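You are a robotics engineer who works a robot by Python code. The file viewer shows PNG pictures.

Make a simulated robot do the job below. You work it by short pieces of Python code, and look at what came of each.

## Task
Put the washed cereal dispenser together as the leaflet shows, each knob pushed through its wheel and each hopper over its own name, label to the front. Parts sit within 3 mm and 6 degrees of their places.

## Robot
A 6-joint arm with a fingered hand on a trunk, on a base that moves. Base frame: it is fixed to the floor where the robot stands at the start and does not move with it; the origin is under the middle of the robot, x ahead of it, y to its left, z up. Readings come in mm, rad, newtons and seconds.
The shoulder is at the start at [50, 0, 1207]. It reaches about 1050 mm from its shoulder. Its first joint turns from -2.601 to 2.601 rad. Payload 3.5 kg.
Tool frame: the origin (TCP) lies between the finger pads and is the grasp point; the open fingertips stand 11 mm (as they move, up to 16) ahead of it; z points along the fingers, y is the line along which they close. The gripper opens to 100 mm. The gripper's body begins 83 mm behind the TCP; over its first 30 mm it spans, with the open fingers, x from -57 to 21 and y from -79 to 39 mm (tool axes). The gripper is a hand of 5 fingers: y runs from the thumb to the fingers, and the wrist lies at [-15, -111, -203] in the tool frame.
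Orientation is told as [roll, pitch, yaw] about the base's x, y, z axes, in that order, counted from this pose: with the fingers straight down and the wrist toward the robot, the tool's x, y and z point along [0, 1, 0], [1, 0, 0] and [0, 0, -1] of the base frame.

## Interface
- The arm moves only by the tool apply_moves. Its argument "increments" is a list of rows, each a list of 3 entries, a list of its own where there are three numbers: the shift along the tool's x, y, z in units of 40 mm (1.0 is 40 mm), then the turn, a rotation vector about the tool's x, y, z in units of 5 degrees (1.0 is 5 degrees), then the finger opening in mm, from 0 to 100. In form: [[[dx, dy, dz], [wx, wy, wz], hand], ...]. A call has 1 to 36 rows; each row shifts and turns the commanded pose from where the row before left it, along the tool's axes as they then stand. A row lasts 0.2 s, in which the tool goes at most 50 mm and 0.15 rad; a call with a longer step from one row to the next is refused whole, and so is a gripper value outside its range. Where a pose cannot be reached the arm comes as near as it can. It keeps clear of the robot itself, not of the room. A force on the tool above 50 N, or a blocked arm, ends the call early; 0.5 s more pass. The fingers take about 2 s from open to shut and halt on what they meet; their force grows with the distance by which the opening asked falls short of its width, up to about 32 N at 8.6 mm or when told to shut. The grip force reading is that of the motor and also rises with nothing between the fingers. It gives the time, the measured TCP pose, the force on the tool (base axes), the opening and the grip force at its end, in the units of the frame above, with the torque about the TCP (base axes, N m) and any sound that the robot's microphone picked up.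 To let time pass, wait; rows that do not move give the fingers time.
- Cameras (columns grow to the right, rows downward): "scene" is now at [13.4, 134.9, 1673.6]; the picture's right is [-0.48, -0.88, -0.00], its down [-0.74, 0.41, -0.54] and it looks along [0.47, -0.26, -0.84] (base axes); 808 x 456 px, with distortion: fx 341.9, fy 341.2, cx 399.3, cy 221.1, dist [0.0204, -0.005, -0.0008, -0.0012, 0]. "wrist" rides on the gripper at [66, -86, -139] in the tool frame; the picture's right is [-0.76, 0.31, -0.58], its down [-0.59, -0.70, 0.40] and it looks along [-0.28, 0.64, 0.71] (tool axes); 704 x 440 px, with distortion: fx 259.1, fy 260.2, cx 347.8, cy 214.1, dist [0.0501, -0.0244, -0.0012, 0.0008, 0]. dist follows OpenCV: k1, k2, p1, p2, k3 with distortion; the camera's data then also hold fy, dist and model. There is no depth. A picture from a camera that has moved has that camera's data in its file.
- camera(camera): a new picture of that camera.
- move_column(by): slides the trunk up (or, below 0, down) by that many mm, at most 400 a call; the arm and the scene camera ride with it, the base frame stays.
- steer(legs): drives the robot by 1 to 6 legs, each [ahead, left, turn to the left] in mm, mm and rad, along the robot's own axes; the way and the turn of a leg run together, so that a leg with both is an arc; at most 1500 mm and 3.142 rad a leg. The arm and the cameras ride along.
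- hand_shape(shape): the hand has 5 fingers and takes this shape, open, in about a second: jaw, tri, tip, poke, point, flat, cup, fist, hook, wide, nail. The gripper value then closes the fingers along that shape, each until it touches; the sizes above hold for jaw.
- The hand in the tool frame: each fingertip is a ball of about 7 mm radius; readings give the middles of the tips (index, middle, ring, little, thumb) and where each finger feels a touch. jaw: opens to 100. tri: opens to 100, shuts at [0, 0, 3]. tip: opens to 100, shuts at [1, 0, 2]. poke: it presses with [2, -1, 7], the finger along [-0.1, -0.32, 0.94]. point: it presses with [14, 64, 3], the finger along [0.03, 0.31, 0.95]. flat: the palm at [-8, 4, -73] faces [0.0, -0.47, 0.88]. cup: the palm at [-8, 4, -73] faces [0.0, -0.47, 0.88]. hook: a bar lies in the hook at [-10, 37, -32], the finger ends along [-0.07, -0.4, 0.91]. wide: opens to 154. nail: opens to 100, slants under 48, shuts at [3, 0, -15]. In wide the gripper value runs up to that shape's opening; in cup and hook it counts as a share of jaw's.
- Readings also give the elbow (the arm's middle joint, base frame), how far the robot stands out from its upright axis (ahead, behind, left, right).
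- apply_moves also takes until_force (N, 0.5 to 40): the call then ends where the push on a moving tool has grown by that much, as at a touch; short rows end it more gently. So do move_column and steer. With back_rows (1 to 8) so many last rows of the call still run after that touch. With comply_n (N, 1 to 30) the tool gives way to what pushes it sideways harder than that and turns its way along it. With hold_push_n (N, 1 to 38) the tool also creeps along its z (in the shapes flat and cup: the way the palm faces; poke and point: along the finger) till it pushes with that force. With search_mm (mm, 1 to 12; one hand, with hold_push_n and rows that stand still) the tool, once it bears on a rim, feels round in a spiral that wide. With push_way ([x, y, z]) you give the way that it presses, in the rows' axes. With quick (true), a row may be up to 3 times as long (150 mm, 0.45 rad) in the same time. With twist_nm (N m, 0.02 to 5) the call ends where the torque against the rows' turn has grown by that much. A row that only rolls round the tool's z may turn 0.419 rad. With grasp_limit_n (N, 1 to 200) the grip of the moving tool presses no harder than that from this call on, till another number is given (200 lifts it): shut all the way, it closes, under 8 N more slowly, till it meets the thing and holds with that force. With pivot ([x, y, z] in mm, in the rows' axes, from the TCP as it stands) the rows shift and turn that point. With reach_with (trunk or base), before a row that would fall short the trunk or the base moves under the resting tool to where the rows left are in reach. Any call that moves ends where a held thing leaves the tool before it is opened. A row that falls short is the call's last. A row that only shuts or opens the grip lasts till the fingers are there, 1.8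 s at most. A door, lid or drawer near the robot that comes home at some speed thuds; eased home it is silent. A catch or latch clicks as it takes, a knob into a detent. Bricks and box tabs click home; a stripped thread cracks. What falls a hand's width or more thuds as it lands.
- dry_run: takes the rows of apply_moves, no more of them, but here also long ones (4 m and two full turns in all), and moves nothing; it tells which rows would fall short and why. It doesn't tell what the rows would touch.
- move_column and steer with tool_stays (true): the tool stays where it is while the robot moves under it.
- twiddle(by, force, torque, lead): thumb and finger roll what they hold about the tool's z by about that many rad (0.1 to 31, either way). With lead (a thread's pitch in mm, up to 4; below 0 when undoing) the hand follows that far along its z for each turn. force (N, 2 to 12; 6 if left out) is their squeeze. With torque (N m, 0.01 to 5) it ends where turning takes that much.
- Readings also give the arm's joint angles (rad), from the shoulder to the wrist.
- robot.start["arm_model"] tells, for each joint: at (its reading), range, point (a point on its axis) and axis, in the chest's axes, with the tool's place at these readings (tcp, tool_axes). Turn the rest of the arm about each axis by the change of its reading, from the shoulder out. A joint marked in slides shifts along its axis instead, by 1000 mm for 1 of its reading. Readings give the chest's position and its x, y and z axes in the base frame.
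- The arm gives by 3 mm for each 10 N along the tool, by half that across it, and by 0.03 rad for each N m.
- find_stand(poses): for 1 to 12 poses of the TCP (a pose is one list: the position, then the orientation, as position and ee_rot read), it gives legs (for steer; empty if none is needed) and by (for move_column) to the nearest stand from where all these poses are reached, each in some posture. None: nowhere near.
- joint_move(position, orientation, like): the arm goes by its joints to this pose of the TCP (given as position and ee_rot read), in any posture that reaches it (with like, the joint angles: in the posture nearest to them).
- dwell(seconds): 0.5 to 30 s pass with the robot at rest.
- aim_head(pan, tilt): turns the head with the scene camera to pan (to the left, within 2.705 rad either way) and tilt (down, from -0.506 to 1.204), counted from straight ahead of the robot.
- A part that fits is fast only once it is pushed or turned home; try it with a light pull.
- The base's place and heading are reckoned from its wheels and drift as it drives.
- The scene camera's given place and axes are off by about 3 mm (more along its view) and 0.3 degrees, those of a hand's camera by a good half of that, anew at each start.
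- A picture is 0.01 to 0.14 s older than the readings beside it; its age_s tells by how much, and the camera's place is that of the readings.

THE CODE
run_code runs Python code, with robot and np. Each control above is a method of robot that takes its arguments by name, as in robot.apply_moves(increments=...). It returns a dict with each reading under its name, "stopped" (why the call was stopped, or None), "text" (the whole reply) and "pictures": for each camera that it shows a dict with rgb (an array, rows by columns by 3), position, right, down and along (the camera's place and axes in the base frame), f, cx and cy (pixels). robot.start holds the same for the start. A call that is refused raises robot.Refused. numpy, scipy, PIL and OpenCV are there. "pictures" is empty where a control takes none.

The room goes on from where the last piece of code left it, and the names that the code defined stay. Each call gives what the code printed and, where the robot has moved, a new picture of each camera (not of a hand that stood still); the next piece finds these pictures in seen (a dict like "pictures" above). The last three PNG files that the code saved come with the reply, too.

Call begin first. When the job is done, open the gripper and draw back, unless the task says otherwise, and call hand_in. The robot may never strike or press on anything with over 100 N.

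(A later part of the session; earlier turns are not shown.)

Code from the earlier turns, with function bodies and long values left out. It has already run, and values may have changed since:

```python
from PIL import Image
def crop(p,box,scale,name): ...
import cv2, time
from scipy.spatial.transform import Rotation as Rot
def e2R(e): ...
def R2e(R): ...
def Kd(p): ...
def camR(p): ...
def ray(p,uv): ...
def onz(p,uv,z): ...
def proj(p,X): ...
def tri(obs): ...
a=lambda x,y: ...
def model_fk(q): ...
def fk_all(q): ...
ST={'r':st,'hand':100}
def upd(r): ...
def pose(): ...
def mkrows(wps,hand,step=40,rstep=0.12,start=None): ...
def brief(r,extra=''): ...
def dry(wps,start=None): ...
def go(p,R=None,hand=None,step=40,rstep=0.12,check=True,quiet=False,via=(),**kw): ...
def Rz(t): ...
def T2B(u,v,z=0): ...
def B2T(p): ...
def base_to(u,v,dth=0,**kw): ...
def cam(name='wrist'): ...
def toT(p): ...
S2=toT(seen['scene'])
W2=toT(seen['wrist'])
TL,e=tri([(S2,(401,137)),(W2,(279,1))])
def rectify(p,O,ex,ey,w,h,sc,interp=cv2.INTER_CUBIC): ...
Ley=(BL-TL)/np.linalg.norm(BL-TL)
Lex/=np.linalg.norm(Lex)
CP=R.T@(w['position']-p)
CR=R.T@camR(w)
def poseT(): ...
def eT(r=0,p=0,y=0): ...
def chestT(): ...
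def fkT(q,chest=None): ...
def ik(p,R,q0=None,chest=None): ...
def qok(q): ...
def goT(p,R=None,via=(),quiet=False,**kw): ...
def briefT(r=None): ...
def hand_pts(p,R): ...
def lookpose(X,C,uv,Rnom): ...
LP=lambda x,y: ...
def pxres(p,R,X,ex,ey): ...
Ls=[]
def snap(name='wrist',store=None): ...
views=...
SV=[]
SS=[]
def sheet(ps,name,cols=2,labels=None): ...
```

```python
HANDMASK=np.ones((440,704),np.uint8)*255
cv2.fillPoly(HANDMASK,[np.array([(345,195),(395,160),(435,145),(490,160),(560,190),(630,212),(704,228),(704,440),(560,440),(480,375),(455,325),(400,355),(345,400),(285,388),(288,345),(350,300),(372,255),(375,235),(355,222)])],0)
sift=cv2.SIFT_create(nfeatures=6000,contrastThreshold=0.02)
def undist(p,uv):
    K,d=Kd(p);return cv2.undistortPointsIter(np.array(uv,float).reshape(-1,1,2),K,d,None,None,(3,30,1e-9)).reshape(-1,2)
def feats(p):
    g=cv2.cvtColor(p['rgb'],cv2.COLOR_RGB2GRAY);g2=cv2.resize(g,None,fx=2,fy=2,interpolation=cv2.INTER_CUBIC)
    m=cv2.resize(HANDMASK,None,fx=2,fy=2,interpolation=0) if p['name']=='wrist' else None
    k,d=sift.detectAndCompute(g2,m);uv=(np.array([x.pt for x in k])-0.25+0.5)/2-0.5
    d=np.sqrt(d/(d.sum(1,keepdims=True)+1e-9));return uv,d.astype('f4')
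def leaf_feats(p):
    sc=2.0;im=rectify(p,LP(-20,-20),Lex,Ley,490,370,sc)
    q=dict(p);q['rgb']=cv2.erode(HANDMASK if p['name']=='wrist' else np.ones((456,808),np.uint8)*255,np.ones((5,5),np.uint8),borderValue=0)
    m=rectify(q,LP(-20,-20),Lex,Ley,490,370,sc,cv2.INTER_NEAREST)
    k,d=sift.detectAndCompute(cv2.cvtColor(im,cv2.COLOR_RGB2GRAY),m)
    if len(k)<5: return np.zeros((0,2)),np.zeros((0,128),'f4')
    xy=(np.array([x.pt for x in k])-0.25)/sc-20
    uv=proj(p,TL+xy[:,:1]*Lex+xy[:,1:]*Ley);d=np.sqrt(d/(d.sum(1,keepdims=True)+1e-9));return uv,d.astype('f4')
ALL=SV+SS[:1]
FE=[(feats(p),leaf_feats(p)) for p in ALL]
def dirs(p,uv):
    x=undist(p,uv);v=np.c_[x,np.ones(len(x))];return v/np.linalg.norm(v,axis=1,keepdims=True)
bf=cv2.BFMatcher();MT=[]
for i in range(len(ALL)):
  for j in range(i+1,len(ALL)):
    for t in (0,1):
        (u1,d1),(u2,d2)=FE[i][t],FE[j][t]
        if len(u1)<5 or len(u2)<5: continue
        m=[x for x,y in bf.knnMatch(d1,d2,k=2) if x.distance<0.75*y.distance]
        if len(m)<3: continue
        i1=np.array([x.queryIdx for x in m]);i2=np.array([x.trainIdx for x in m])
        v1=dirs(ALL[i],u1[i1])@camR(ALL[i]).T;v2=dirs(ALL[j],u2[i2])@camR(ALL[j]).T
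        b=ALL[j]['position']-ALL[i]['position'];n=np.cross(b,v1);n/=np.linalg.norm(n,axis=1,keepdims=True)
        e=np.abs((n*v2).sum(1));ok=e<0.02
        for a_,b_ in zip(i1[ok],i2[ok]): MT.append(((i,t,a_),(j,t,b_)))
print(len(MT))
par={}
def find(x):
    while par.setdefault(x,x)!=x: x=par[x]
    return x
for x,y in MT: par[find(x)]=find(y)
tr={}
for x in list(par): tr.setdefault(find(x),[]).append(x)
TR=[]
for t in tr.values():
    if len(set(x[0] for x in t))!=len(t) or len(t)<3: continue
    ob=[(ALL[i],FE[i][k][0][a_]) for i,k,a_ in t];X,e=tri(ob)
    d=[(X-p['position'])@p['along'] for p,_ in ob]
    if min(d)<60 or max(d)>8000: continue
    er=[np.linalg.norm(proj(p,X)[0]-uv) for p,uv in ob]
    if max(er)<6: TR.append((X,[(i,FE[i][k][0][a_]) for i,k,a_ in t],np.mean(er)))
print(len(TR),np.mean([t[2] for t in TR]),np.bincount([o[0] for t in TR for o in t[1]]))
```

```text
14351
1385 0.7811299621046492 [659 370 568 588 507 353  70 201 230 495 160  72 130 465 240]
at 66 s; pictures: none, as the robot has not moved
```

```python
from scipy.sparse import lil_matrix
def BA(ALL,TR,sp=0.3,sr=0.0005,intr=False):
    n=len(ALL);oi=np.array([o[0] for t in TR for o in t[1]]);oj=np.array([j for j,t in enumerate(TR) for o in t[1]])
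    ouv=np.array([o[1] for t in TR for o in t[1]]);on=np.zeros_like(ouv)
    for i in range(n): on[oi==i]=undist(ALL[i],ouv[oi==i])
    Rs=np.array([camR(p) for p in ALL]);Ps=np.array([p['position'] for p in ALL]);ty=np.array([p['name']=='scene' for p in ALL]).astype(int);F=np.array([p['f'] for p in ALL])
    X=np.array([t[0] for t in TR]);nc=12+6*n+6
    c=np.zeros(nc)
    sig=np.r_[[2]*3,[.004]*3,[4]*3,[.006]*3,np.tile([sp]*3+[sr]*3,n),([0.01,0.01,0.01]*2 if intr else [1e-7]*6)]
    def res(c,X):
        d=c[:12].reshape(2,6)[ty]+c[12:12+6*n].reshape(n,6)
        R=Rs@Rot.from_rotvec(d[:,3:]).as_matrix();P=Ps+np.einsum('nij,nj->ni',Rs,d[:,:3])
        Xc=np.einsum('nij,ni->nj',R[oi],X[oj]-P[oi]);k=c[-6:].reshape(2,3)[ty[oi]]
        return (Xc[:,:2]/Xc[:,2:]*(1+k[:,:1])+k[:,1:]-on)*F[oi,None]
    for it in range(12):
        r=res(c,X);w=1/0.3/np.sqrt(1+(np.linalg.norm(r,axis=1)/0.5)**2)
        Jc=np.stack([(res(c+np.eye(nc)[k]*1e-6,X)-r)/1e-6 for k in range(nc)],-1)*w[:,None,None]
        Jx=np.stack([(res(c,X+np.eye(3)[k]*1e-3)-r)/1e-3 for k in range(3)],-1)*w[:,None,None];rw=r*w[:,None]
        V=np.zeros((len(X),3,3));np.add.at(V,oj,np.einsum('nai,naj->nij',Jx,Jx));V+=np.eye(3)*1e-8
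        W=np.zeros((len(X),nc,3));np.add.at(W,oj,np.einsum('nai,naj->nij',Jc,Jx))
        gx=np.zeros((len(X),3));np.add.at(gx,oj,np.einsum('nai,na->ni',Jx,rw))
        J2=Jc.reshape(-1,nc);U=J2.T@J2+np.diag(1/sig**2);gc=J2.T@rw.ravel()+c/sig**2
        Vi=np.linalg.inv(V);WV=W@Vi;S_=U-np.einsum('nik,njk->ij',WV,W);g=gc-np.einsum('nik,nk->i',WV,gx)
        dc=-np.linalg.solve(S_,g);dX=-np.einsum('nij,nj->ni',Vi,gx+np.einsum('nik,i->nk',W,dc))
        c=c+dc;X=X+dX
    r=res(c,X);sd=np.sqrt(np.diag(np.linalg.inv(S_)))
    print('median px',np.median(np.linalg.norm(r,axis=1)))
    print('wrist',c[:3],np.degrees(c[3:6]),'+-',sd[:3],np.degrees(sd[3:6]));print('scene',c[6:9],np.degrees(c[9:12]),'+-',sd[6:9],np.degrees(sd[9:12]));print('intr',c[-6:]*100)
    d=c[12:12+6*n].reshape(n,6);print('per image rms',d[:,:3].std(),np.degrees(d[:,3:].std()))
    return c,X
c1,X1=BA(ALL,TR);c2,X2=BA(ALL,TR,intr=True);c3,X3=BA(ALL,TR,sp=1,sr=0.002)
print(c3[12:-6].reshape(-1,6)*[1,1,1,57,57,57])
```

```text
median px 0.1545865177178592
wrist [-2.41 -0.11  0.91] [ 0.06 -0.02 -0.08] +- [0.38 0.3  0.42] [0.02 0.02 0.02]
scene [ 2.98  2.7  -0.58] [-0.01  0.16 -0.1 ] +- [0.68 0.75 1.11] [0.04 0.04 0.04]
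intr [ 0. -0. -0. -0.  0. -0.]
per image rms 0.4334498836094432 0.03300668931482545
median px 0.15233162497632535
wrist [-2.96 -1.1   1.03] [ 0.11 -0.06 -0.09] +- [0.41 0.33 0.48] [0.03 0.03 0.02]
scene [1.61 1.43 2.31] [ 0.04  0.14 -0.07] +- [0.99 1.07 2.57] [0.1  0.08 0.04]
intr [ 0.   -0.18 -0.26 -0.15 -0.13 -0.14]
per image rms 0.4086316350195296 0.03132065524445782
median px 0.15387843463117218
wrist [-1.83 -0.38  0.52] [ 0.07 -0.03 -0.06] +- [0.91 0.71 0.96] [0.06 0.06 0.06]
scene [ 3.77  2.08 -0.07] [ 0.01  0.11 -0.07] +- [1.52 1.57 1.95] [0.12 0.12 0.12]
intr [-0. -0. -0. -0.  0. -0.]
per image rms 0.5288462918567733 0.04381825501428196
[[ 0.26  0.38 -0.16 -0.03  0.05  0.02]
 [-0.92 -0.47  0.06 -0.04  0.01 -0.  ]
 [ 0.2   0.81 -0.47  0.02 -0.03 -0.01]
 [-0.08 -0.58 -0.71  0.    0.    0.01]
 [-0.78  0.01  0.15  0.1  -0.01 -0.13]
 [ 0.82  0.42 -0.47 -0.   -0.05 -0.01]
 [ 0.9  -0.29 -0.08  0.04  0.06  0.09]
 [ 0.45 -0.98  0.19 -0.04  0.   -0.01]
 [ 0.07  0.78  0.84  0.01  0.03 -0.04]
 [ 0.59 -0.12  0.4  -0.13 -0.02 -0.01]
 [-1.21  0.23 -0.33  0.06 -0.06  0.04]
 [-0.06 -0.32  0.05  0.04  0.01 -0.02]
 [-1.11  0.33 -0.05 -0.03  0.04  0.02]
 [ 0.42 -0.3   0.7   0.01 -0.05  0.02]
 [ 0.24  0.13 -0.    0.    0.01 -0.01]]
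at 66 s; pictures: none, as the robot has not moved
```

```python
CAL={'wrist':c1[:6].copy(),'scene':c1[6:12].copy()}
def corr(p,d):
    q=dict(p);R=camR(p);R2=R@Rot.from_rotvec(d[3:]).as_matrix()
    q['raw']=p.get('raw',{k:p[k] for k in ('position','right','down','along')})
    q['position']=p['position']+R@d[:3];q['right'],q['down'],q['along']=R2.T;return q
V=[corr(p,CAL[p['name']]+c1[12+6*i:18+6*i]) for i,p in enumerate(ALL)]
def snap(name='wrist',store=None):
    r=robot.camera(camera=name);p=toT(r['pictures'][name]);p['name']=name
    if 'position' in r: upd(r)
    p['tool']=poseT();p=corr(p,CAL[name])
    if store is not None: store.append(p)
    return p
CP=CP+CR@CAL['wrist'][:3];CR=CR@Rot.from_rotvec(CAL['wrist'][3:]).as_matrix()
def zoom(p,box,sc,gamma=1.0,segs=None,pts=None,tick=10):
    x0,y0,x1,y1=[int(b) for b in box]
    Mx=np.array([[sc,0,-x0*sc],[0,sc,-y0*sc]],float)
    im=cv2.warpAffine(p['rgb'],Mx,(int((x1-x0)*sc),int((y1-y0)*sc)),flags=cv2.INTER_CUBIC)
    if gamma!=1: im=(255*(im/255.)**gamma).astype(np.uint8)
    if segs is not None:
        for A_,B_ in segs:
            P_=np.linspace(A_,B_,8)
            if ((P_-p['position'])@p['along']).min()<10: continue
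            u=(proj(p,P_)-[x0,y0])*sc
            if np.abs(u).max()<1e4: cv2.polylines(im,[(u*16).astype(np.int32)],False,(0,255,0),1,cv2.LINE_AA,4)
    if pts is not None:
        for u in (proj(p,pts)-[x0,y0])*sc: cv2.drawMarker(im,(int(round(u[0])),int(round(u[1]))),(255,0,255),cv2.MARKER_CROSS,9,1)
    if tick:
        for x in range((x0//tick+1)*tick,x1,tick):
            X=int((x-x0)*sc);cv2.line(im,(X,0),(X,6),(255,255,0),1)
            if x%(tick*2)==0: cv2.putText(im,str(x),(X-14,18),0,0.4,(255,255,0),1)
        for y in range((y0//tick+1)*tick,y1,tick):
            Y=int((y-y0)*sc);cv2.line(im,(0,Y),(6,Y),(255,255,0),1)
            if y%(tick*2)==0: cv2.putText(im,str(y),(8,Y+4),0,0.4,(255,255,0),1)
    return im
def save(ims,name,cols=None):
    if not isinstance(ims,list): ims=[ims]
    cols=cols or len(ims);h=max(i.shape[0] for i in ims);w=max(i.shape[1] for i in ims)
    out=np.zeros((h*((len(ims)+cols-1)//cols),w*cols,3),np.uint8)
    for k,i in enumerate(ims): out[k//cols*h:k//cols*h+i.shape[0],k%cols*w:k%cols*w+i.shape[1]]=i
    Image.fromarray(out).save(name)
def ortho(p,u,v,z,half,sc,gamma=1.0,grid=10,segs=None):
    hu,hv=(half,half) if np.isscalar(half) else half
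    im=rectify(p,(u+hu,v+hv,z),(0,-1,0),(-1,0,0),2*hv,2*hu,sc)
    if gamma!=1: im=(255*(im/255.)**gamma).astype(np.uint8)
    if grid:
        for vv in range(int(np.ceil((v-hv)/grid))*grid,int(v+hv),grid):
            X=int(round((v+hv-vv)*sc));cv2.line(im,(X,0),(X,7),(255,0,255),1)
            if vv%(2*grid)==0: cv2.putText(im,str(vv),(X-16,19),0,0.4,(255,0,255),1)
        for uu in range(int(np.ceil((u-hu)/grid))*grid,int(u+hu),grid):
            Y=int(round((u+hu-uu)*sc));cv2.line(im,(0,Y),(7,Y),(255,0,255),1)
            if uu%(2*grid)==0: cv2.putText(im,str(uu),(9,Y+4),0,0.4,(255,0,255),1)
    if segs is not None:
        for A_,B_ in segs:
            q=[onz(p,proj(p,P_)[0],z) for P_ in (A_,B_)]
            cv2.polylines(im,[(np.array([[(v+hv-x[1])*sc,(u+hu-x[0])*sc] for x in q])*16).astype(np.int32)],False,(0,255,0),1,cv2.LINE_AA,4)
    return im
save(zoom(V[7],(0,0,260,400),3.5,0.7),'a.png')
save(zoom(V[6],(70,0,310,240),5,0.7),'b.png')
save([zoom(V[11],(90,240,290,440),4,0.7),zoom(V[8],(0,240,200,440),4,0.7)],'c.png')
```

```text
at 66 s; pictures: a.png, b.png, c.png
```

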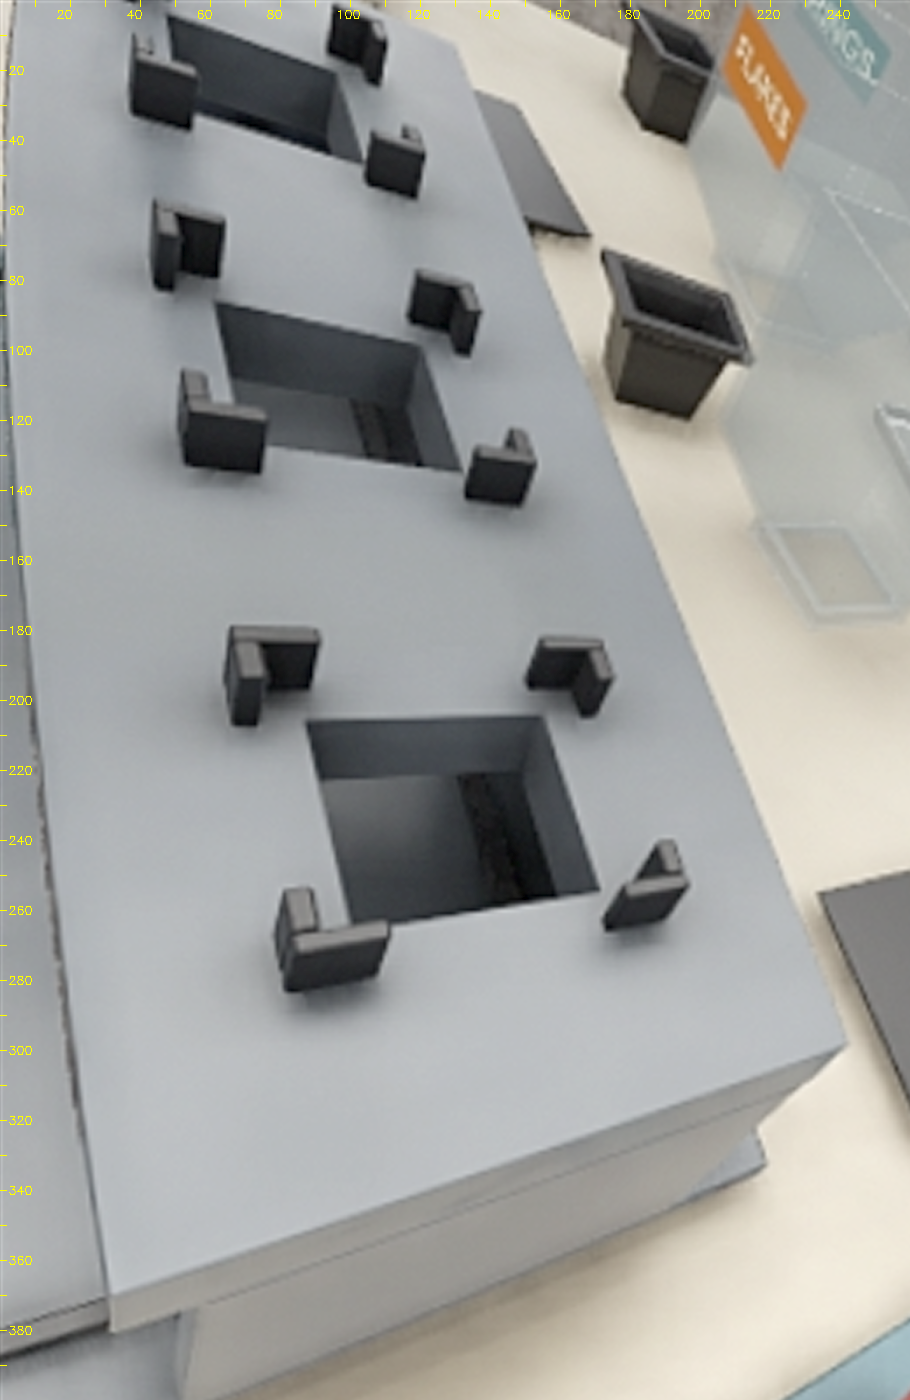

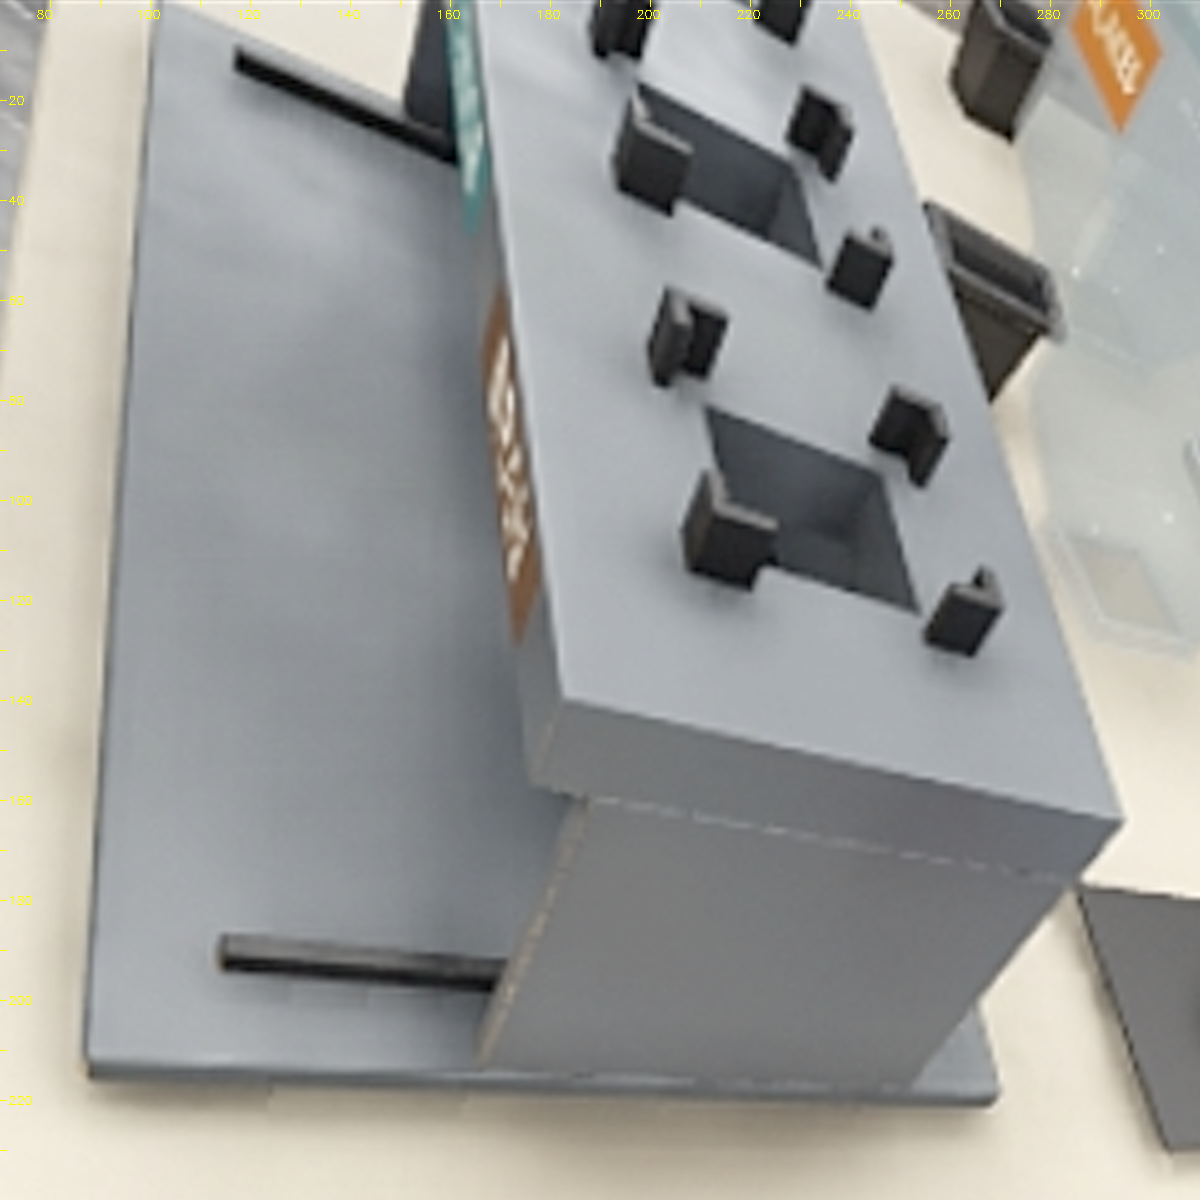

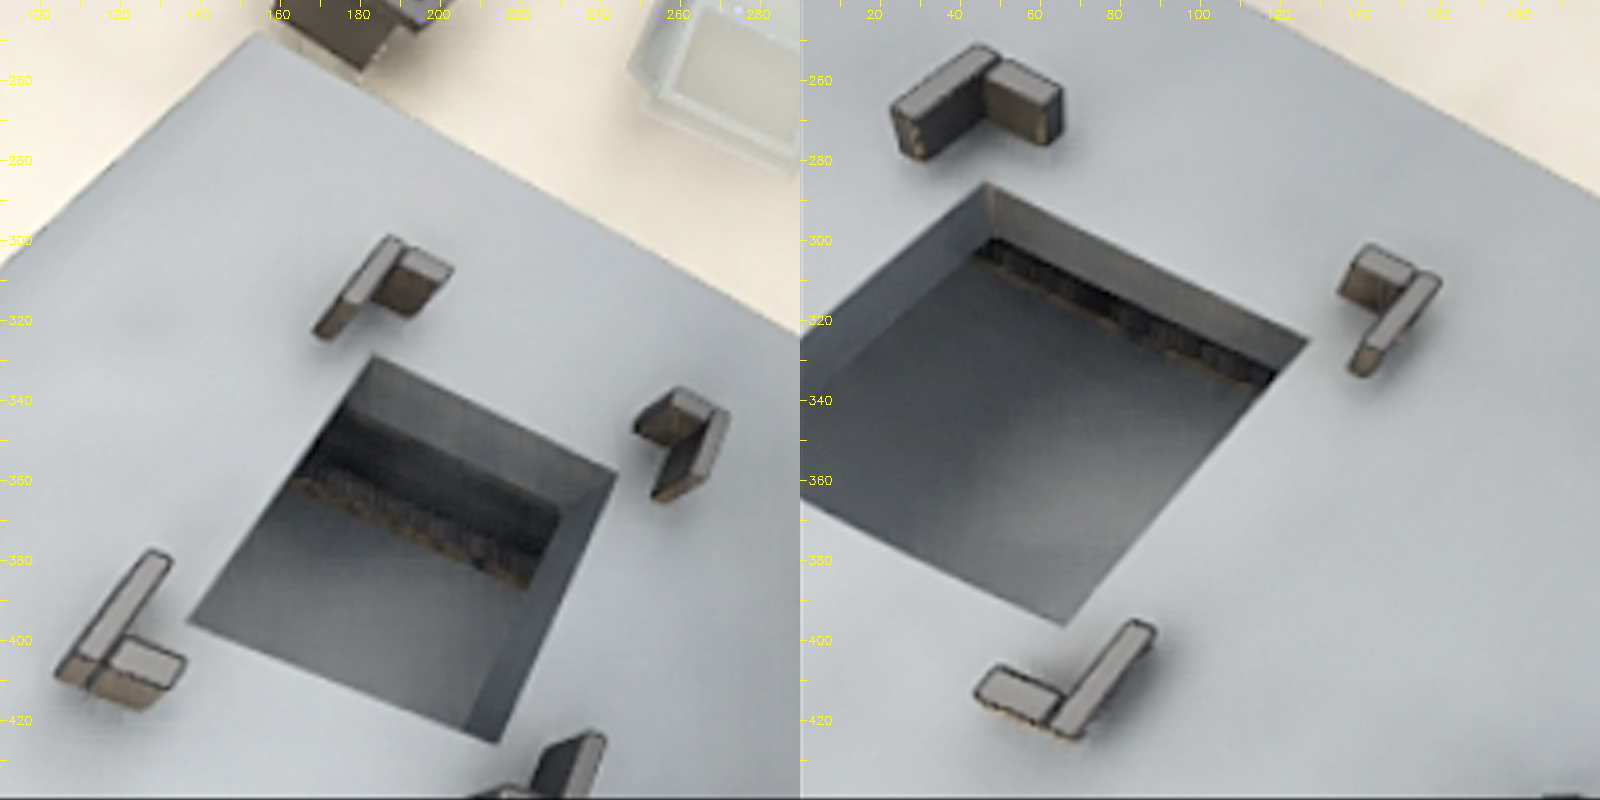

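```python
def Z(box0,sc,off=(0,0)): return lambda x,y:(box0[0]+(x-off[0])/sc,box0[1]+(y-off[1])/sc)
z7=Z((0,0),3.5);z6=Z((70,0),5);z11=Z((90,240),4);z8=Z((0,240),4,(800,0))
def T3(n,*o):
    X,e=tri(list(o));print(n,X.round(1),e);return X
T3('h3 BL',(V[7],z7(544,715)),(V[6],z6(882,472)))
T3('h3 BR',(V[7],z7(601,890)),(V[6],z6(921,614)))
T3('h3 FL',(V[7],z7(305,719)),(V[6],z6(704,405)))
T3('h2 BL',(V[7],z7(421,344)),(V[8],z8(986,181)),(V[6],z6(793,163)))
T3('h2 BR',(V[7],z7(463,471)),(V[8],z8(1311,340)),(V[6],z6(825,272)))
T3('h2 FL',(V[7],z7(215,302)),(V[6],z6(638,80)))
T3('h1 BL',(V[7],z7(335,72)),(V[11],z11(373,354)))
T3('h1 BR',(V[7],z7(364,163)),(V[11],z11(619,472)))
T3('h1 FL',(V[7],z7(166,14)),(V[11],z11(186,621)))
T3('top FR',(V[7],z7(108,1296)),(V[6],z6(565,698)))
T3('top BR',(V[7],z7(847,1044)),(V[6],z6(1125,820)))
T3('top BL',(V[7],z7(456,45)),(V[11],z11(257,30)))
T3('top FRlow',(V[7],z7(112,1333)),(V[6],z6(530,785)))
T3('base BR',(V[7],z7(766,1160)),(V[6],z6(998,1090)))
T3('brk h3 FR top',(V[7],z7(285,945)),(V[6],z6(712,508)))
T3('brk h1 BR top',(V[7],z7(425,147)),(V[11],z11(730,412)))
```

```text
h3 BL [ 706.4 -395.2  899.1] [0.2, 0.2]
h3 BR [ 706.3 -442.7  899.2] [0.3, 0.3]
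h3 FL [ 666.9 -394.1  897.9] [0.2, 0.2]
h2 BL [ 706.1 -269.4  898.3] [0.5, 0.2, 0.3]
h2 BR [ 706.  -317.8  898.9] [0.5, 0.4, 0.3]
h2 FL [ 666.5 -272.2  899.7] [0.0, 0.0]
h1 BL [ 706.  -144.5  898. ] [0.2, 0.2]
h1 BR [ 705.9 -192.4  899.3] [0.3, 0.3]
h1 FL [ 666.2 -144.4  897.5] [0.5, 0.5]
top FR [ 631.8 -493.6  899. ] [0.3, 0.3]
top BR [ 745.2 -493.4  899.4] [0.0, 0.0]
top BL [746.7 -93.4 897.4] [0.3, 0.3]
top FRlow [ 631.7 -493.6  875.4] [0.0, 0.0]
base BR [ 775.1 -491.   772.2] [0.5, 0.5]
brk h3 FR top [ 655.7 -451.4  915.1] [0.5, 0.5]
brk h1 BR top [ 716.1 -202.2  916.3] [0.4, 0.4]
at 66 s; pictures: none, as the robot has not moved
```

```python
save([zoom(V[10],(5,265,140,385),5,0.6),zoom(V[12],(0,85,135,205),5,0.6),zoom(V[11],(125,165,260,285),5,0.6),zoom(V[8],(0,55,135,175),5,0.6)],'a.png',2)
save([zoom(V[4],(0,235,160,385),5),zoom(V[5],(95,300,255,450),5)],'b.png',2)
save([zoom(V[3],(30,305,180,425),5),zoom(V[5],(5,65,155,185),5),zoom(V[2],(0,175,150,295),5),zoom(V[4],(150,60,300,180),5)],'c.png',2)
```

```text
at 66 s; pictures: a.png, b.png, c.png
```

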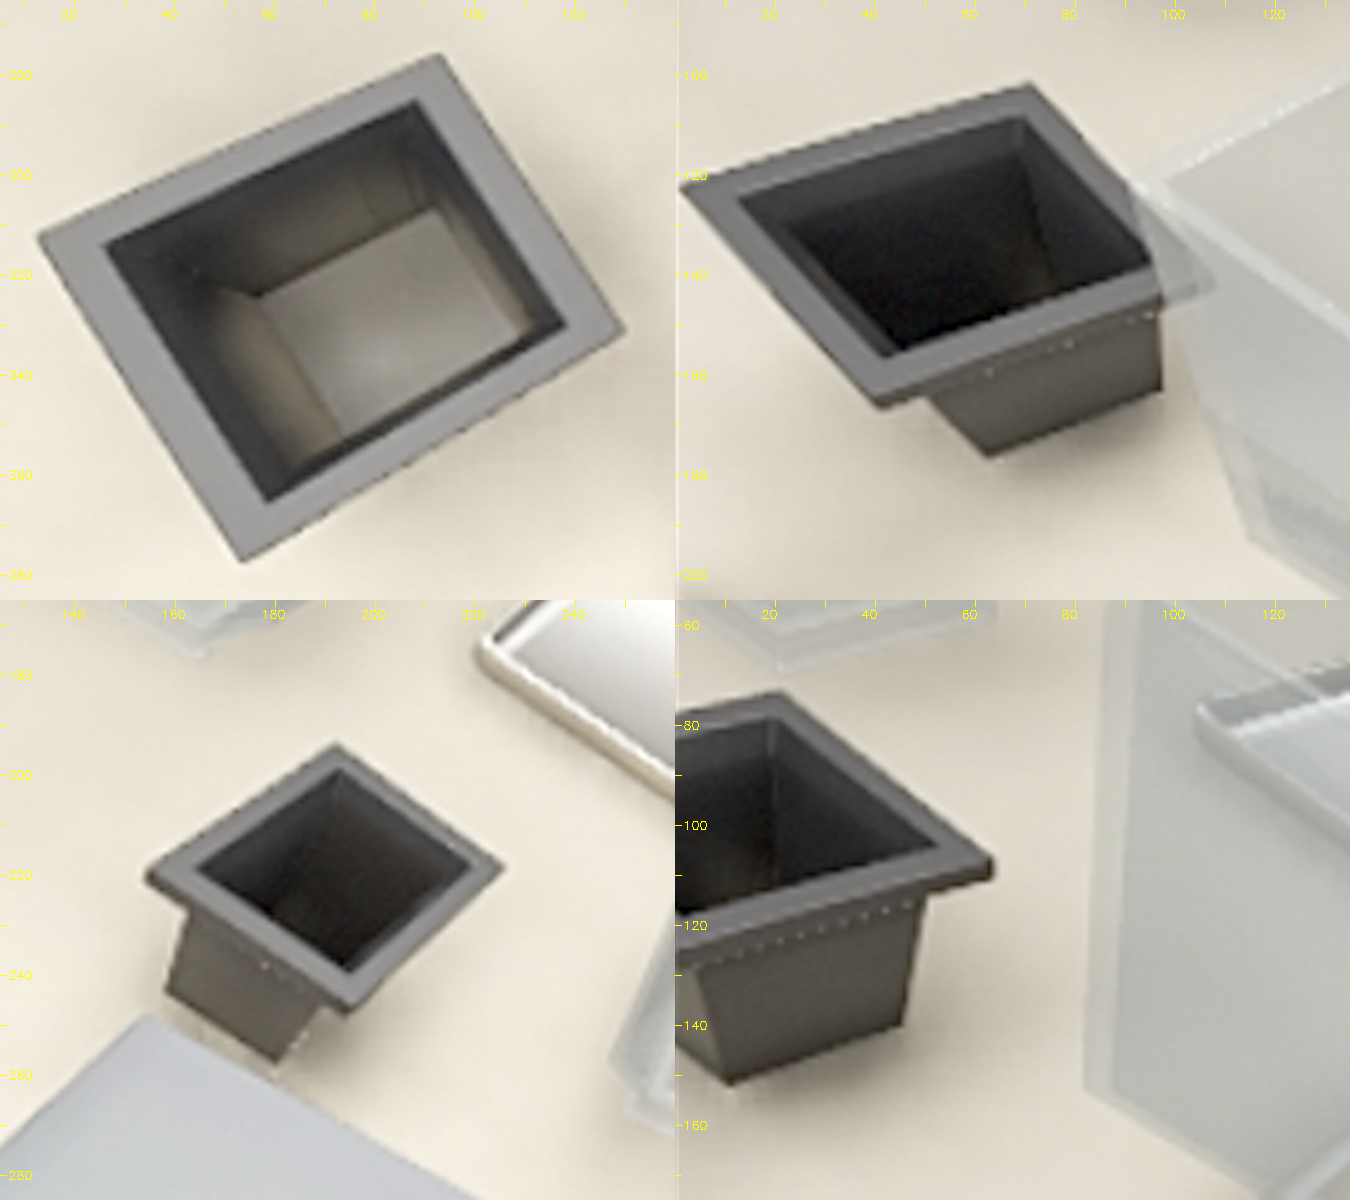

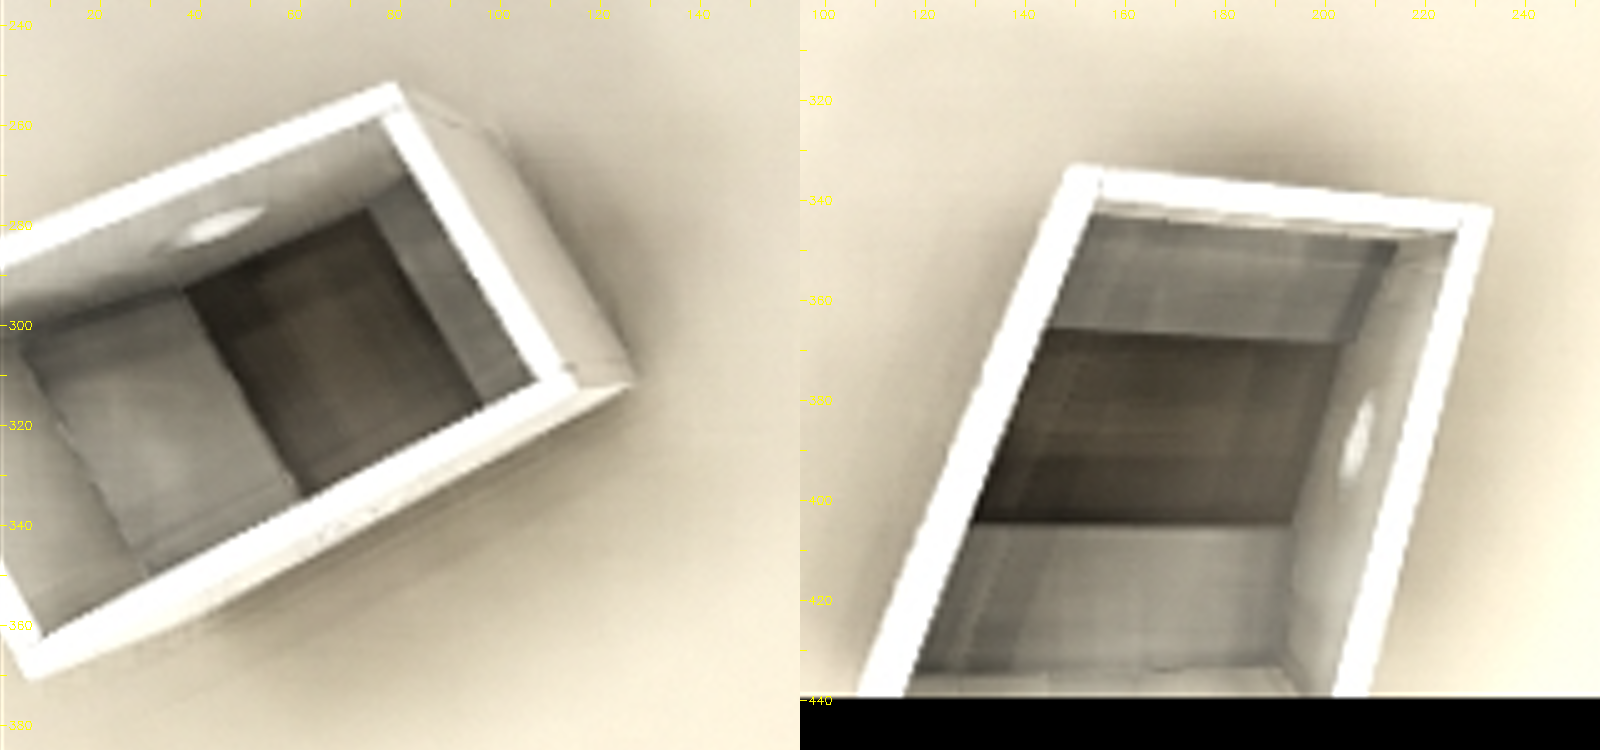

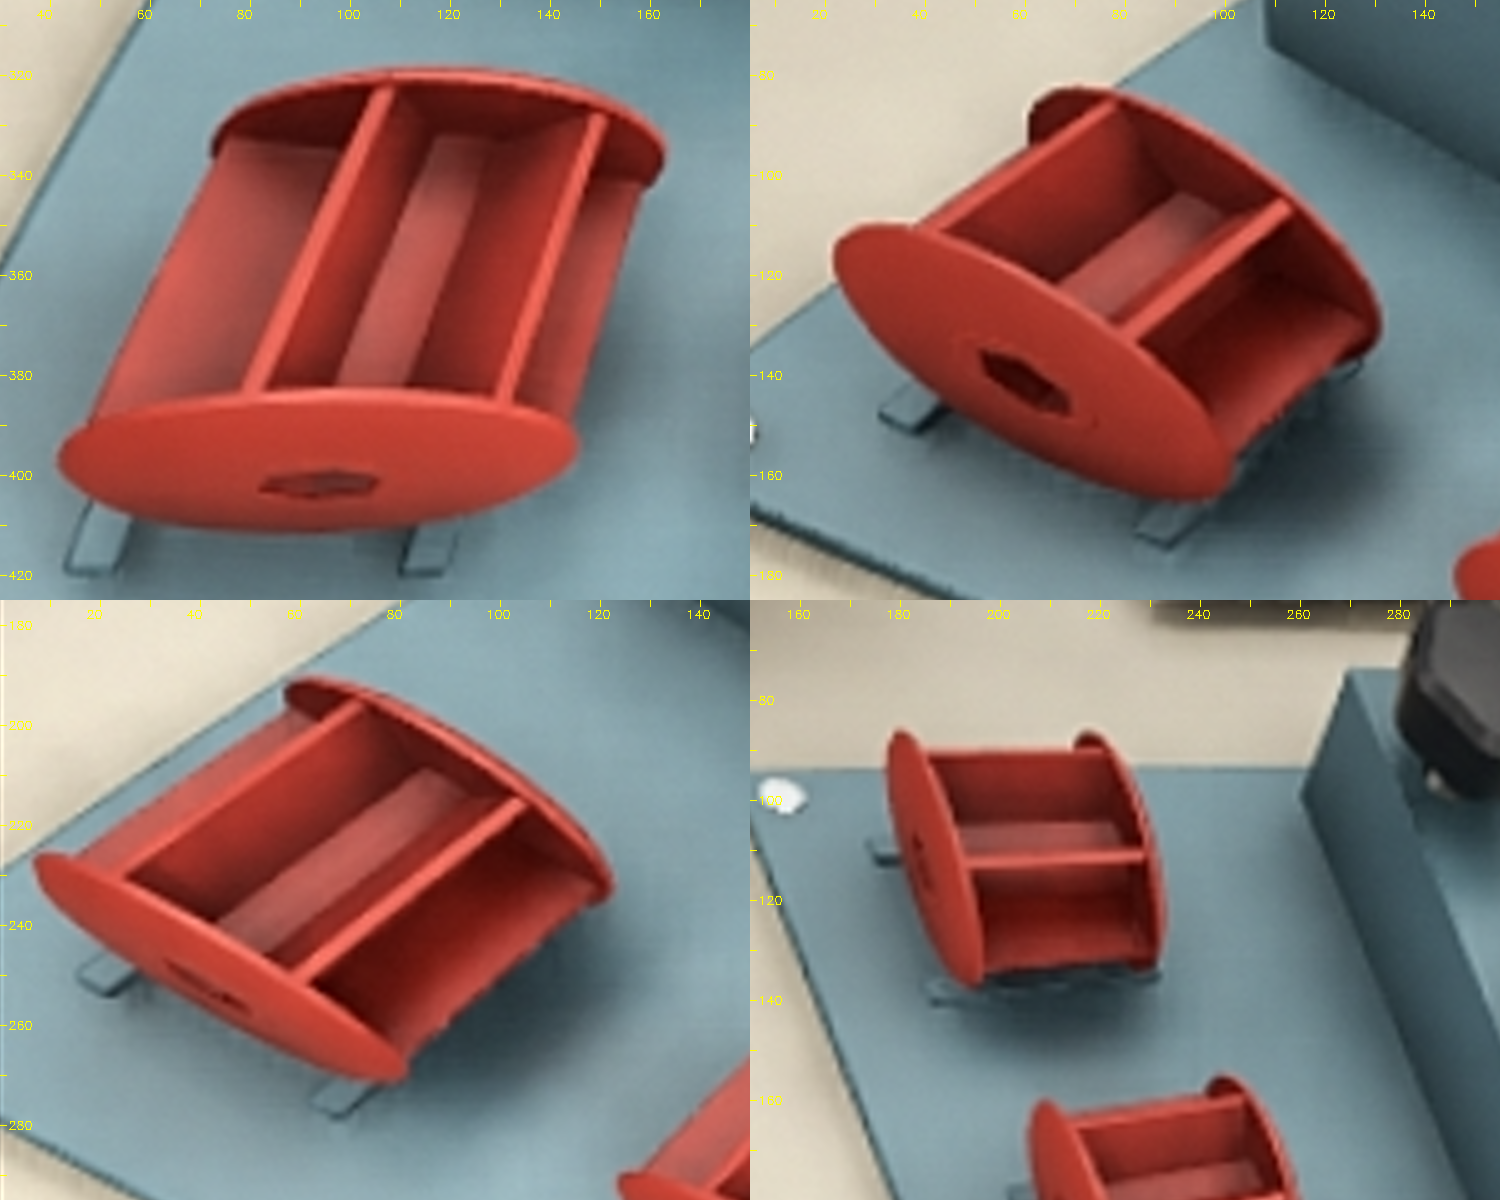

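```python
za=Z((5,265),5);zb=Z((0,85),5,(675,0));zc=Z((125,165),5,(0,600));zd=Z((0,55),5,(675,600))
A_=T3('ch BL',(V[10],za(37,238)),(V[12],zb(1030,82)),(V[11],zc(336,742)),(V[8],zd(778,690)))
B_=T3('ch BR',(V[10],za(440,53)),(V[11],zc(507,865)),(V[8],zd(995,858)))
C_=T3('ch FR',(V[10],za(628,328)),(V[12],zb(875,398)),(V[11],zc(350,1005)))
D_=T3('ch FL',(V[10],za(243,563)),(V[12],zb(678,186)),(V[11],zc(145,872)))
T3('ch in BL',(V[10],za(105,245)),(V[12],zb(1022,116)),(V[11],zc(338,767)))
T3('ch in FR',(V[10],za(568,326)),(V[12],zb(890,357)),(V[11],zc(350,973)))
T3('ch bot FR',(V[12],zb(990,458)),(V[11],zc(277,1066)),(V[8],zd(730,1086)))
T3('ch bot BR',(V[12],zb(1162,389)),(V[8],zd(903,1024)))
print(np.linalg.norm(A_-B_),np.linalg.norm(B_-C_))
za=Z((0,235),5);zb=Z((95,300),5,(800,0))
A_=T3('ho BL',(V[4],za(395,80)),(V[5],zb(1070,162)))
B_=T3('ho BR',(V[4],za(580,385)),(V[5],zb(1495,208)))
print(np.linalg.norm(A_-B_));C_=onz(V[4],za(28,683),(A_[2]+B_[2])/2);print(C_,np.linalg.norm(C_-B_))
T3('ho inBL',(V[4],za(378,116)),(V[5],zb(1093,212)))
T3('ho inBR',(V[4],za(535,377)),(V[5],zb(1457,233)))
T3('ho V1',(V[4],za(370,208)),(V[5],zb(1045,327)))
T3('ho V2',(V[4],za(185,290)),(V[5],zb(972,522)))
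za=Z((30,305),5);zb=Z((5,65),5,(750,0));zc=Z((0,175),5,(0,600));zd=Z((150,60),5,(750,600))
T3('wheel hole',(V[3],za(319,484)),(V[5],zb(1026,382)),(V[2],zc(208,985)),(V[4],zd(922,861)))
T3('hexL',(V[3],za(259,485)),(V[5],zb(980,349)),(V[2],zc(165,958)))
T3('hexR',(V[3],za(380,482)),(V[5],zb(1072,414)),(V[2],zc(250,1012)))
T3('vane back',(V[3],za(600,113)),(V[5],zb(1286,202)),(V[2],zc(520,801)),(V[4],zd(1143,855)))
T3('vane2 back',(V[3],za(385,88)),(V[5],zb(1112,100)),(V[2],zc(360,700)))
```

```text
ch BL [883.  -61.5 816.2] [0.5, 0.2, 0.4, 0.2]
ch BR [ 879.1 -112.8  816.7] [0.4, 0.4, 0.3]
ch FR [ 820.3 -107.9  815.2] [0.6, 0.5, 0.7]
ch FL [823.9 -56.5 814.6] [0.2, 0.5, 0.5]
ch in BL [877.2 -66.6 815.2] [0.4, 0.5, 0.5]
ch in FR [ 826.7 -102.7  816.3] [0.8, 0.7, 0.2]
ch bot FR [833.2 -99.3 758.8] [0.3, 0.4, 0.1]
ch bot BR [ 868.3 -101.7  759. ] [0.1, 0.1]
51.47596921679772 59.04823688207682
ho BL [ 645.6 -718.8  814.8] [0.0, 0.0]
ho BR [ 653.2 -770.2  817. ] [0.6, 0.6]
51.97858656767384
[ 593.79 -779.38  815.93] 60.1039259684475
ho inBL [ 641.7 -723.5  813. ] [0.9, 0.9]
ho inBR [ 649.  -766.7  816.5] [0.5, 0.5]
ho V1 [ 628.5 -726.9  763.4] [0.2, 0.2]
ho V2 [ 605.  -730.8  763.3] [0.2, 0.2]
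wheel hole [ 750.4 -599.5  792.5] [0.5, 0.1, 0.1, 0.3]
hexL [ 750.3 -593.9  794.7] [1.1, 0.7, 0.4]
hexR [ 750.4 -605.4  790.4] [0.4, 0.3, 0.2]
vane back [ 788.1 -612.3  812.2] [0.1, 0.3, 0.2, 0.2]
vane2 back [ 788.2 -588.7  813.4] [0.5, 0.4, 0.2]
at 66 s; pictures: none, as the robot has not moved
```

```python
def grip(h,n=1,**kw):
    ST['hand']=h
    return upd(robot.apply_moves(increments=[[[0,0,0],[0,0,0],float(h)]]*n,**kw))
goT((760,-560,1060),eT(0,0,0))
HP={}
for sh,ops in [('tri',(100,70,52,36,20,0)),('tip',(70,52,36,20,10,0)),('nail',(36,20,0)),('wide',(154,135,115)),('jaw',(70,52,20,0))]:
    upd(robot.hand_shape(shape=sh))
    for o in ops:
        r=grip(o,2);print(sh,o,r['opening'],r['fingertips']);HP[sh,o]=snap()
sheet([HP[k]['rgb'][100:440,200:704] for k in [('tri',70),('tri',36),('tri',0),('tip',70),('tip',20),('tip',0),('nail',20),('wide',115),('jaw',52)]],'a.png',3)
```

```text
T [ 760.5 -560.8 1062.1] rpy [ 0.1 -0.2  0.2] F [ 0.8 -0.  -0.7] Tq [0.02 0.01 0.02] op 100.3 gf 0.0 q [ 0.27  1.67  0.    0.11  0.19 -1.04 -0.31] 
tri 100 99.7 [[7.8, 55.4, 0.4], [-9.0, 56.9, 4.0], [-23.6, -15.5, -41.6], [-34.3, -16.0, -47.6], [-0.2, -57.7, 2.8]]
tri 70 69.5 [[7.7, 41.3, 4.3], [-9.2, 41.8, 4.0], [-23.0, -17.6, -41.0], [-33.1, -15.7, -48.5], [-0.3, -42.8, 2.4]]
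tri 52 52.9 [[8.1, 32.9, 4.5], [-8.9, 33.0, 1.9], [-23.0, -17.6, -41.0], [-33.1, -15.7, -48.5], [-0.1, -34.2, 2.9]]
tri 36 36.7 [[8.4, 24.9, 3.8], [-9.7, 25.4, 3.0], [-23.9, -16.7, -41.2], [-32.5, -14.8, -49.2], [0.4, -26.2, 2.7]]
tri 20 18.1 [[9.0, 17.4, 4.3], [-9.6, 17.4, 3.5], [-23.9, -16.7, -41.2], [-32.9, -16.1, -49.2], [0.4, -17.2, 2.5]]
tri 0 0.2 [[5.7, 6.2, 1.6], [-9.0, 0.0, 3.6], [-22.9, -17.9, -44.4], [-32.2, -16.0, -51.5], [-0.1, -0.8, 2.1]]
tip 70 61.0 [[1.3, 39.3, 3.5], [-9.6, -12.1, -32.8], [-22.2, -15.6, -40.1], [-32.4, -15.9, -48.9], [-0.2, -39.6, 2.8]]
tip 52 57.5 [[-0.5, 32.1, 4.2], [-9.6, -12.1, -32.8], [-22.2, -15.6, -40.1], [-32.9, -16.5, -48.0], [0.3, -34.5, 4.3]]
tip 36 32.6 [[0.2, 24.5, 3.5], [-9.6, -12.1, -32.8], [-23.2, -17.3, -41.2], [-32.9, -16.5, -48.0], [-0.1, -25.7, 3.0]]
tip 20 18.5 [[-0.3, 17.7, 3.2], [-8.8, -11.0, -31.8], [-23.2, -17.3, -41.2], [-32.9, -16.5, -48.0], [0.0, -19.0, 2.8]]
tip 10 9.9 [[1.4, 12.1, 2.1], [-9.1, -11.8, -32.4], [-22.9, -15.8, -40.6], [-33.1, -16.6, -49.4], [-0.1, -12.6, 3.4]]
tip 0 0.0 [[2.1, 5.2, 1.0], [-8.7, -10.5, -32.4], [-22.9, -15.8, -40.6], [-33.1, -16.6, -49.4], [1.7, -8.2, 4.2]]
nail 36 34.9 [[2.5, 25.1, -14.4], [-8.8, -12.2, -32.1], [-24.1, -16.6, -41.6], [-33.1, -14.5, -48.9], [1.2, -25.0, -14.8]]
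nail 20 20.1 [[3.1, 16.3, -14.4], [-8.8, -12.2, -32.1], [-24.1, -16.6, -41.6], [-33.5, -16.3, -49.0], [3.6, -17.8, -14.2]]
nail 0 0.2 [[4.7, 5.6, -16.1], [-8.8, -12.2, -32.1], [-24.1, -16.6, -41.6], [-33.5, -16.3, -49.0], [1.4, -7.7, -15.6]]
wide 154 153.3 [[5.1, 81.8, -20.6], [-11.2, 84.5, -16.3], [-27.1, 83.7, -17.7], [-46.9, 75.9, -43.1], [-0.3, -85.1, -14.1]]
wide 135 135.3 [[6.3, 73.6, -12.4], [-11.3, 75.4, -7.9], [-26.9, 75.2, -11.8], [-45.2, 69.3, -33.9], [0.2, -73.5, -6.1]]
wide 115 115.2 [[7.6, 62.9, -3.7], [-11.6, 63.9, -0.1], [-27.7, 64.3, -3.4], [-43.8, 59.6, -24.9], [0.3, -65.9, -1.1]]
jaw 70 70.1 [[5.9, 42.8, 3.7], [-11.2, 41.7, 3.7], [-28.2, 42.4, 0.7], [-43.4, 41.2, -15.3], [0.0, -43.2, 3.0]]
jaw 52 51.6 [[5.9, 31.4, 4.3], [-11.5, 33.3, 3.4], [-28.8, 34.1, 1.4], [-42.3, 36.4, -13.3], [0.3, -33.4, 3.6]]
jaw 20 21.3 [[5.4, 16.6, 4.6], [-11.6, 17.0, 5.0], [-28.7, 18.1, 0.8], [-42.8, 19.2, -11.6], [-0.1, -18.2, 2.9]]
jaw 0 0.0 [[5.9, 13.0, 3.1], [-11.9, -1.8, 0.7], [-28.2, 4.7, 1.0], [-42.7, 6.9, -12.4], [0.7, 6.9, -2.5]]
at 110 s; pictures: scene, wrist, a.png
```

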